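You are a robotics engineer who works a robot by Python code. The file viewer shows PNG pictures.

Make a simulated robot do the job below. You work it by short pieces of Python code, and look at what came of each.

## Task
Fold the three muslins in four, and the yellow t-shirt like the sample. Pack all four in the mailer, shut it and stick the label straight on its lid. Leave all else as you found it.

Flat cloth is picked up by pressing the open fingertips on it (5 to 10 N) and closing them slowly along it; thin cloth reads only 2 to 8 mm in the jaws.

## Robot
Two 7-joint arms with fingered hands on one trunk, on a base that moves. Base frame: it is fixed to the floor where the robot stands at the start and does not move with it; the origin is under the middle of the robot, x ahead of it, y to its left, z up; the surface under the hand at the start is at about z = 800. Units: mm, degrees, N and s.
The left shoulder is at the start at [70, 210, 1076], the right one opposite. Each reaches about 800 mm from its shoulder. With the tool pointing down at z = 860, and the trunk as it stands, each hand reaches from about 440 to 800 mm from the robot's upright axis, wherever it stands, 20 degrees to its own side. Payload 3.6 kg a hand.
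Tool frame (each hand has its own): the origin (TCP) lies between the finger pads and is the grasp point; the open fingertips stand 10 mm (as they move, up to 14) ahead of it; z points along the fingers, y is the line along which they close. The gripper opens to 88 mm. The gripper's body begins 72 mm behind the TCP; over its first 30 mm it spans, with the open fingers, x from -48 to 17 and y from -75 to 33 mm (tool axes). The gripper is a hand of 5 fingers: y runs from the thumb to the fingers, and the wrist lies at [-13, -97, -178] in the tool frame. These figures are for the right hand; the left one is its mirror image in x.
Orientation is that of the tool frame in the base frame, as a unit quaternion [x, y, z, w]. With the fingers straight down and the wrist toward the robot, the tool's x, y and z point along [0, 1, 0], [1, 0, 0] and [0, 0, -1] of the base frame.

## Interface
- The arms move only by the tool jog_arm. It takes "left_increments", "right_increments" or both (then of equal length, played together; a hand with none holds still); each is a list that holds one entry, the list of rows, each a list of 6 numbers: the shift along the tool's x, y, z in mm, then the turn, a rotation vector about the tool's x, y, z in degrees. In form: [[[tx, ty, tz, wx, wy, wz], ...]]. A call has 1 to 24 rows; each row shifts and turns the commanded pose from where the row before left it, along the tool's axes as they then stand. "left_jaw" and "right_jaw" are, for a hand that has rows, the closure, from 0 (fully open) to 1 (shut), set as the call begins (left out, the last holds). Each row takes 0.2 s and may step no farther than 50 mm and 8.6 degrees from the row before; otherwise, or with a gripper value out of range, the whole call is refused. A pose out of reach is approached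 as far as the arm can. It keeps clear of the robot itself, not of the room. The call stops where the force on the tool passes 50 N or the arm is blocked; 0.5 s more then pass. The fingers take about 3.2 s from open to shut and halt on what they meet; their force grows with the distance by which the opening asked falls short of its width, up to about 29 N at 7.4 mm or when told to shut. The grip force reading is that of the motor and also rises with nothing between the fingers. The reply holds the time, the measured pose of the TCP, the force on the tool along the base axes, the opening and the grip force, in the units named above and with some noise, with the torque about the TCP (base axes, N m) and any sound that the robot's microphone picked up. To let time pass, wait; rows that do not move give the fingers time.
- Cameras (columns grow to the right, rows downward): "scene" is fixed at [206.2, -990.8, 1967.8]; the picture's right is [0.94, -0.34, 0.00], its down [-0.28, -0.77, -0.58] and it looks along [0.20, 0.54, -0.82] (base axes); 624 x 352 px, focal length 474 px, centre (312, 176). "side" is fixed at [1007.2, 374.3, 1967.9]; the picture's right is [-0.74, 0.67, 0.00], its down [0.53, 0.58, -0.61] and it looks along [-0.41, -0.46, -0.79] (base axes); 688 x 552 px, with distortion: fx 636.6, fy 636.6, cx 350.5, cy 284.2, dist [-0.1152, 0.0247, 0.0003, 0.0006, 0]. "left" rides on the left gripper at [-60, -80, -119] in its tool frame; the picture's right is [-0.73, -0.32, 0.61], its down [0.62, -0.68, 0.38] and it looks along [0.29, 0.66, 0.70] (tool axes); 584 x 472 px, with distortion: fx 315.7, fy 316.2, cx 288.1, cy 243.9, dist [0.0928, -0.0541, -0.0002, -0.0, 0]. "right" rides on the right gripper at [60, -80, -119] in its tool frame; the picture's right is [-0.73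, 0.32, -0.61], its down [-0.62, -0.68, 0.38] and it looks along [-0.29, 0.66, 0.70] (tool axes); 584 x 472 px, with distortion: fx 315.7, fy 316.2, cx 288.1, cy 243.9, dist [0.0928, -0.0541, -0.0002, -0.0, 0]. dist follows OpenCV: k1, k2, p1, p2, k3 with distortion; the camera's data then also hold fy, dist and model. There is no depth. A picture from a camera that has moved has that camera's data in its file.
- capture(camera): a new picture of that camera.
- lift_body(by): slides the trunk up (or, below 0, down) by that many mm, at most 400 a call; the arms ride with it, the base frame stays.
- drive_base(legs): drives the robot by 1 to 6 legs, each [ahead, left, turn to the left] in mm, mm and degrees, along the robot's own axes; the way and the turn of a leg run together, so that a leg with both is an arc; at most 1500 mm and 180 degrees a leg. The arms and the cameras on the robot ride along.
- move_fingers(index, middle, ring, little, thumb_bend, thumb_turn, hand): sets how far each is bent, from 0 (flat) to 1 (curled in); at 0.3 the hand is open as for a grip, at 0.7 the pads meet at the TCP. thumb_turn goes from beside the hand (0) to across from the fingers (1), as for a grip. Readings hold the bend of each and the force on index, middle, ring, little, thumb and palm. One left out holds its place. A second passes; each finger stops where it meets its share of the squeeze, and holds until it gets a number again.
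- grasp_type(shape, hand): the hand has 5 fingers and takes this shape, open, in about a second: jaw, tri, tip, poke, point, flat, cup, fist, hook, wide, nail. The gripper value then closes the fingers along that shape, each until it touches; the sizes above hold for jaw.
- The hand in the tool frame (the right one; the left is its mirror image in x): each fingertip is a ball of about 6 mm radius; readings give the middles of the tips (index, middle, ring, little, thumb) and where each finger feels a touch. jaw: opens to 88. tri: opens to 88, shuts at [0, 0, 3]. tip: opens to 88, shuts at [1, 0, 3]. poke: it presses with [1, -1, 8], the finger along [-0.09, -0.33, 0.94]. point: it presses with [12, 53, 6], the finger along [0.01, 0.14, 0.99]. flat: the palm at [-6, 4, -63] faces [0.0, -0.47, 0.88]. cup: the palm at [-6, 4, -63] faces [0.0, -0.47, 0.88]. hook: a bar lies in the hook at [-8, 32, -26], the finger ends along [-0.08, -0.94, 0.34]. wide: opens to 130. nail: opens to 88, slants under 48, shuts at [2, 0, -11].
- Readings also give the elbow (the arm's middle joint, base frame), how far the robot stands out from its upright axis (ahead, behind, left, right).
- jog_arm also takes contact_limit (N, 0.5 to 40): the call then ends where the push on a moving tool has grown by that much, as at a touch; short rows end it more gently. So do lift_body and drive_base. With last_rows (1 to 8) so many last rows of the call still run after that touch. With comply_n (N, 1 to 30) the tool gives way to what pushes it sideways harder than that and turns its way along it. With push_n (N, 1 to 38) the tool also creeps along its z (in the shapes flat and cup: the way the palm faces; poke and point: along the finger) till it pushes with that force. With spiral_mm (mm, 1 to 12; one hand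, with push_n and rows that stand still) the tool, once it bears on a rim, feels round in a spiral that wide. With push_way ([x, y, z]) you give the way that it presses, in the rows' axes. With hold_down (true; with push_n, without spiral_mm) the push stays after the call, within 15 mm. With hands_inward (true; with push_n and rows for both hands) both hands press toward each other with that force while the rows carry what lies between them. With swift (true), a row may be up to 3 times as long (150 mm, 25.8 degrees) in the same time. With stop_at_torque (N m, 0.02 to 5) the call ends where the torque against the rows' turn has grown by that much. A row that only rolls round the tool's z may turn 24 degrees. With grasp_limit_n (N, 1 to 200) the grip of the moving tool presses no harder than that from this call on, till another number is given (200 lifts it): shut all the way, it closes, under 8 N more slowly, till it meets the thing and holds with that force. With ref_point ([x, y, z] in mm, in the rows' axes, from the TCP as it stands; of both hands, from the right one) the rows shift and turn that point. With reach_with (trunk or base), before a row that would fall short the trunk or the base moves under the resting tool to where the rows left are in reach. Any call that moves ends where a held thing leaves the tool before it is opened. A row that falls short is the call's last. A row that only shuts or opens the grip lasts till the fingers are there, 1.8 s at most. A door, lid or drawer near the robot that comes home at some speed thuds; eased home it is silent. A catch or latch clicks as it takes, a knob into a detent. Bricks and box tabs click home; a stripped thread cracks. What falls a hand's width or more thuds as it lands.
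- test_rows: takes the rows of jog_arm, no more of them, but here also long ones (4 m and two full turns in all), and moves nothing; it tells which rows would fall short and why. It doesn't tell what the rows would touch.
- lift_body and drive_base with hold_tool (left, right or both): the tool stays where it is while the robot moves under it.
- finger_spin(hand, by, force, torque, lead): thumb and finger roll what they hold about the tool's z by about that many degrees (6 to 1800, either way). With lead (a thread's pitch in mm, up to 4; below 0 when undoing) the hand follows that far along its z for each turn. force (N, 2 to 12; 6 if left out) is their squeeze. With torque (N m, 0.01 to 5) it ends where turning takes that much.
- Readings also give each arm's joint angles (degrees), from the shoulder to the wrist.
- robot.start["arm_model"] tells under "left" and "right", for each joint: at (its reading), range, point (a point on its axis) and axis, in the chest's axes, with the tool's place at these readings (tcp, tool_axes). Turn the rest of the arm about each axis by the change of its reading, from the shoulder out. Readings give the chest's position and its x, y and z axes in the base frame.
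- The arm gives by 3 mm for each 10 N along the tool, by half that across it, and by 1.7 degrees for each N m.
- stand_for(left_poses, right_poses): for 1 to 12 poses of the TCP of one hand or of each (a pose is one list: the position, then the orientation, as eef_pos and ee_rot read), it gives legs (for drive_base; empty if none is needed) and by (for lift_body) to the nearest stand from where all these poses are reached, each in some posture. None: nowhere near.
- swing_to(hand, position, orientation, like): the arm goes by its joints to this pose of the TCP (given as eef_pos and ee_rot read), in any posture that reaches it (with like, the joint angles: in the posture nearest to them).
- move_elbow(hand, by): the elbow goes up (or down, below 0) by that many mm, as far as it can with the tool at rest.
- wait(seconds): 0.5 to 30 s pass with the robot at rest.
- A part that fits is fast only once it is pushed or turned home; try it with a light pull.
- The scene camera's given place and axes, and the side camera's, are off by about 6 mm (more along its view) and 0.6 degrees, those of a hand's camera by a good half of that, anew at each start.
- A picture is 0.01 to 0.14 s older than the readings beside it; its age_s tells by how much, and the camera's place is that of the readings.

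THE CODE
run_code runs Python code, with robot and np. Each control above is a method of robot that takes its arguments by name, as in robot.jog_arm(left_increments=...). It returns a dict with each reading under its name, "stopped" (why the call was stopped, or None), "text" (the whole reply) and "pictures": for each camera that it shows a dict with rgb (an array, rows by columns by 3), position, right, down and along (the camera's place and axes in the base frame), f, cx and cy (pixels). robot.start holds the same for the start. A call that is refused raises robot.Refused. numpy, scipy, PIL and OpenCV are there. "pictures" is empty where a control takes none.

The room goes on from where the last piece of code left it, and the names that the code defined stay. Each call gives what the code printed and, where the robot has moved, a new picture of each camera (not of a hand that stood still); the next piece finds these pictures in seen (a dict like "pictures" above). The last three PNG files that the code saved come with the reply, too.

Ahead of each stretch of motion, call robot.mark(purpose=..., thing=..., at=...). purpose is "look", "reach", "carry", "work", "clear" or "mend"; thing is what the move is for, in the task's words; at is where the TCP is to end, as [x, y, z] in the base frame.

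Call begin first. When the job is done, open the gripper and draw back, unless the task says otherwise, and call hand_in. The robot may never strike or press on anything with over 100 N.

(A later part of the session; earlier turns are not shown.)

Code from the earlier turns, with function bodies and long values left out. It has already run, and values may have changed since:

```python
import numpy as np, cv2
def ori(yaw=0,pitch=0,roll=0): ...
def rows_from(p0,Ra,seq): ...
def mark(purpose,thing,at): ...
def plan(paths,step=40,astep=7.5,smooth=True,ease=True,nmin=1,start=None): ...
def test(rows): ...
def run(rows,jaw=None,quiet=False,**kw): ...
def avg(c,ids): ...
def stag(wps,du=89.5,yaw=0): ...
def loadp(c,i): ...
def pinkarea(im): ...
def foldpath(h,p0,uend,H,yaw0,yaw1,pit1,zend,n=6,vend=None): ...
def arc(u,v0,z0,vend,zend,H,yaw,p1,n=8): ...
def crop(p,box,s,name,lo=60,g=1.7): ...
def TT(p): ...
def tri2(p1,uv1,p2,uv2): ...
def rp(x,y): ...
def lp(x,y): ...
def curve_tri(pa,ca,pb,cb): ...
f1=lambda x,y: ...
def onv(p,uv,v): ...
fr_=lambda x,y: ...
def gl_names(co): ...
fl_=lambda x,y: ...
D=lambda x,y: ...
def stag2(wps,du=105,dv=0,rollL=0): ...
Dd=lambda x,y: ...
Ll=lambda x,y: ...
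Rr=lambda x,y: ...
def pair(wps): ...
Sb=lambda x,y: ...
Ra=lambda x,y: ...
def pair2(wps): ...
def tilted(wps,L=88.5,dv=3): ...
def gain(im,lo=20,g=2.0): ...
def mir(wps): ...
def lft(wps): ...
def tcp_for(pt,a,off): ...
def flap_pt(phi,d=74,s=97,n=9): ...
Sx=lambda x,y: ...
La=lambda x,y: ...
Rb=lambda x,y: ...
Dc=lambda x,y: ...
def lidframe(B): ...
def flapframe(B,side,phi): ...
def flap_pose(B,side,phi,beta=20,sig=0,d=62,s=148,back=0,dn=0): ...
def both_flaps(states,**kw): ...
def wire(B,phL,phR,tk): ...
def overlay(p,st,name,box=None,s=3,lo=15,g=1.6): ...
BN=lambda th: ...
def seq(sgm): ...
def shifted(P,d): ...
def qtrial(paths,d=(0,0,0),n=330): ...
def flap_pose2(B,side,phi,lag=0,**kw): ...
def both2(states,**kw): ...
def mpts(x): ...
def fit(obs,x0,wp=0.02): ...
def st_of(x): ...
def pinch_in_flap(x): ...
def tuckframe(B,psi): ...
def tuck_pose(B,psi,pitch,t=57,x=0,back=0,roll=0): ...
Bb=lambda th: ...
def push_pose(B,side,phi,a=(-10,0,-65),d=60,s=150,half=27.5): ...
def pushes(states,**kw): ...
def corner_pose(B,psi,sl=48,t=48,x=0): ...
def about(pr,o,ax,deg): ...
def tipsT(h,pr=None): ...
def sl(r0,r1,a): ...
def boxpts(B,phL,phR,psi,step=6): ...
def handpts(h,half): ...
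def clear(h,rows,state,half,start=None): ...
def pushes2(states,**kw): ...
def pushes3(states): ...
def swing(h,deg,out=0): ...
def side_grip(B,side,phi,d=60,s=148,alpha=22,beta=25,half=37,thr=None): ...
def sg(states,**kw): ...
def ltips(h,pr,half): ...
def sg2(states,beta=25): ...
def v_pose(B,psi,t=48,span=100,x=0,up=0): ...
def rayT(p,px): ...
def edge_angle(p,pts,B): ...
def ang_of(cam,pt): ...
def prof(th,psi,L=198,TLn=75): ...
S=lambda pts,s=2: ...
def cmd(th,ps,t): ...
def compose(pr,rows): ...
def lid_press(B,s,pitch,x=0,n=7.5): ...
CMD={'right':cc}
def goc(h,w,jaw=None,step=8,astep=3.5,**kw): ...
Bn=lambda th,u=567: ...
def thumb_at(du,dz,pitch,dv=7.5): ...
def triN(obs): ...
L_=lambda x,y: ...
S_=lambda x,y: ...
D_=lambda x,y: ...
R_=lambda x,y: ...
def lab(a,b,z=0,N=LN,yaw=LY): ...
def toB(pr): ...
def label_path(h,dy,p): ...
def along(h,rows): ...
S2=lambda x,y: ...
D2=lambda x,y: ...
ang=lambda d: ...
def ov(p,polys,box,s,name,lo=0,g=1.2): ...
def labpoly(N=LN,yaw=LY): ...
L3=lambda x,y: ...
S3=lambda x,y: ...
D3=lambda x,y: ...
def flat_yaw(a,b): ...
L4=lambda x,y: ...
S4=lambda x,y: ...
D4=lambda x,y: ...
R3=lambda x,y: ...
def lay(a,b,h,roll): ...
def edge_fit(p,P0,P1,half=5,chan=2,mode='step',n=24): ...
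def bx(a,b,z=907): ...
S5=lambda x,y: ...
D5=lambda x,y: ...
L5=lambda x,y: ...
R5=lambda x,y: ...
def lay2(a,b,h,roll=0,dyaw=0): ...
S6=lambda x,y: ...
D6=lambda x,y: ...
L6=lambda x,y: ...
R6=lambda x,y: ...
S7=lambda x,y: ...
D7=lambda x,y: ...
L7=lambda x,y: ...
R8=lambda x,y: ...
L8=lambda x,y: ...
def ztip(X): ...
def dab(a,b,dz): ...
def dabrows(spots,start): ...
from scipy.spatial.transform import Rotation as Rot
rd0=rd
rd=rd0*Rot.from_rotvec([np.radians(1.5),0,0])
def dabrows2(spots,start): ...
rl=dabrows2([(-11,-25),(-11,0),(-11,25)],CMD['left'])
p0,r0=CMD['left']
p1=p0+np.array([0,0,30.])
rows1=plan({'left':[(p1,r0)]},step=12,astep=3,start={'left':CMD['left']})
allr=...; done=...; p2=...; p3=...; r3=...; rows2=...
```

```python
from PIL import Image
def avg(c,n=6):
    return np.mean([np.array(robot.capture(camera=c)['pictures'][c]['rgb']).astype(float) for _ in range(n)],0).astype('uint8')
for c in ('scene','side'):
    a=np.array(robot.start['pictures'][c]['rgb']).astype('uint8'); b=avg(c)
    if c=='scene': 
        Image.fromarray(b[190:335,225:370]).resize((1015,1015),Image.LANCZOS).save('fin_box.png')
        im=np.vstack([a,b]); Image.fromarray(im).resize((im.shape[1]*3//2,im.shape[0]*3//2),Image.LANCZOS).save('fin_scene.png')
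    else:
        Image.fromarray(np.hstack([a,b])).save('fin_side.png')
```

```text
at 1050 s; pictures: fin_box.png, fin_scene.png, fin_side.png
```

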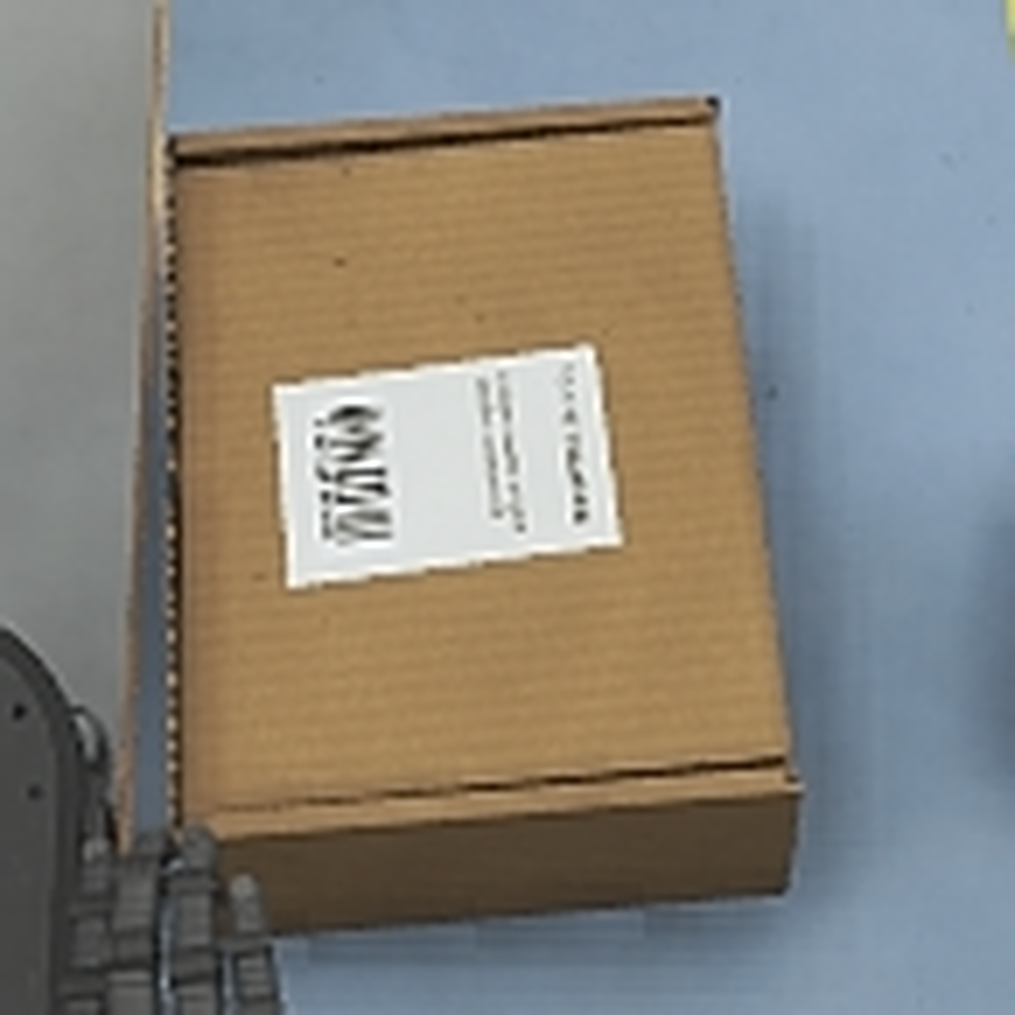

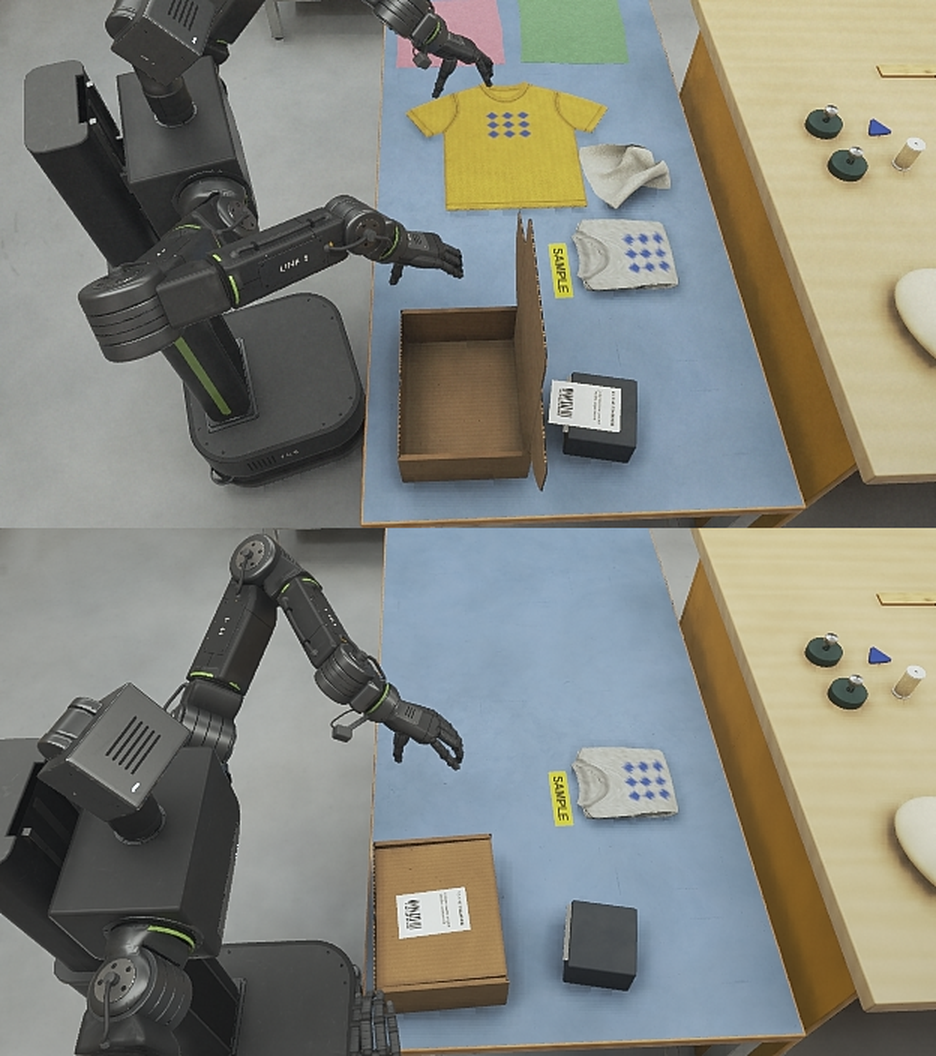

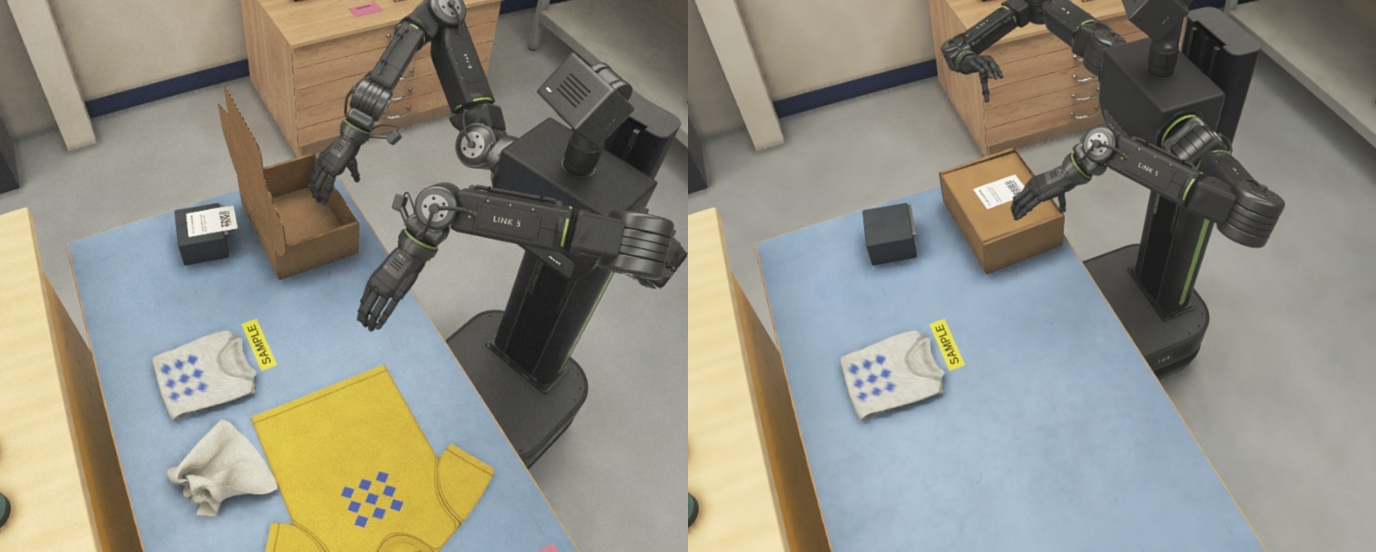

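Request:
hand_in()

```text
Handed in.
```

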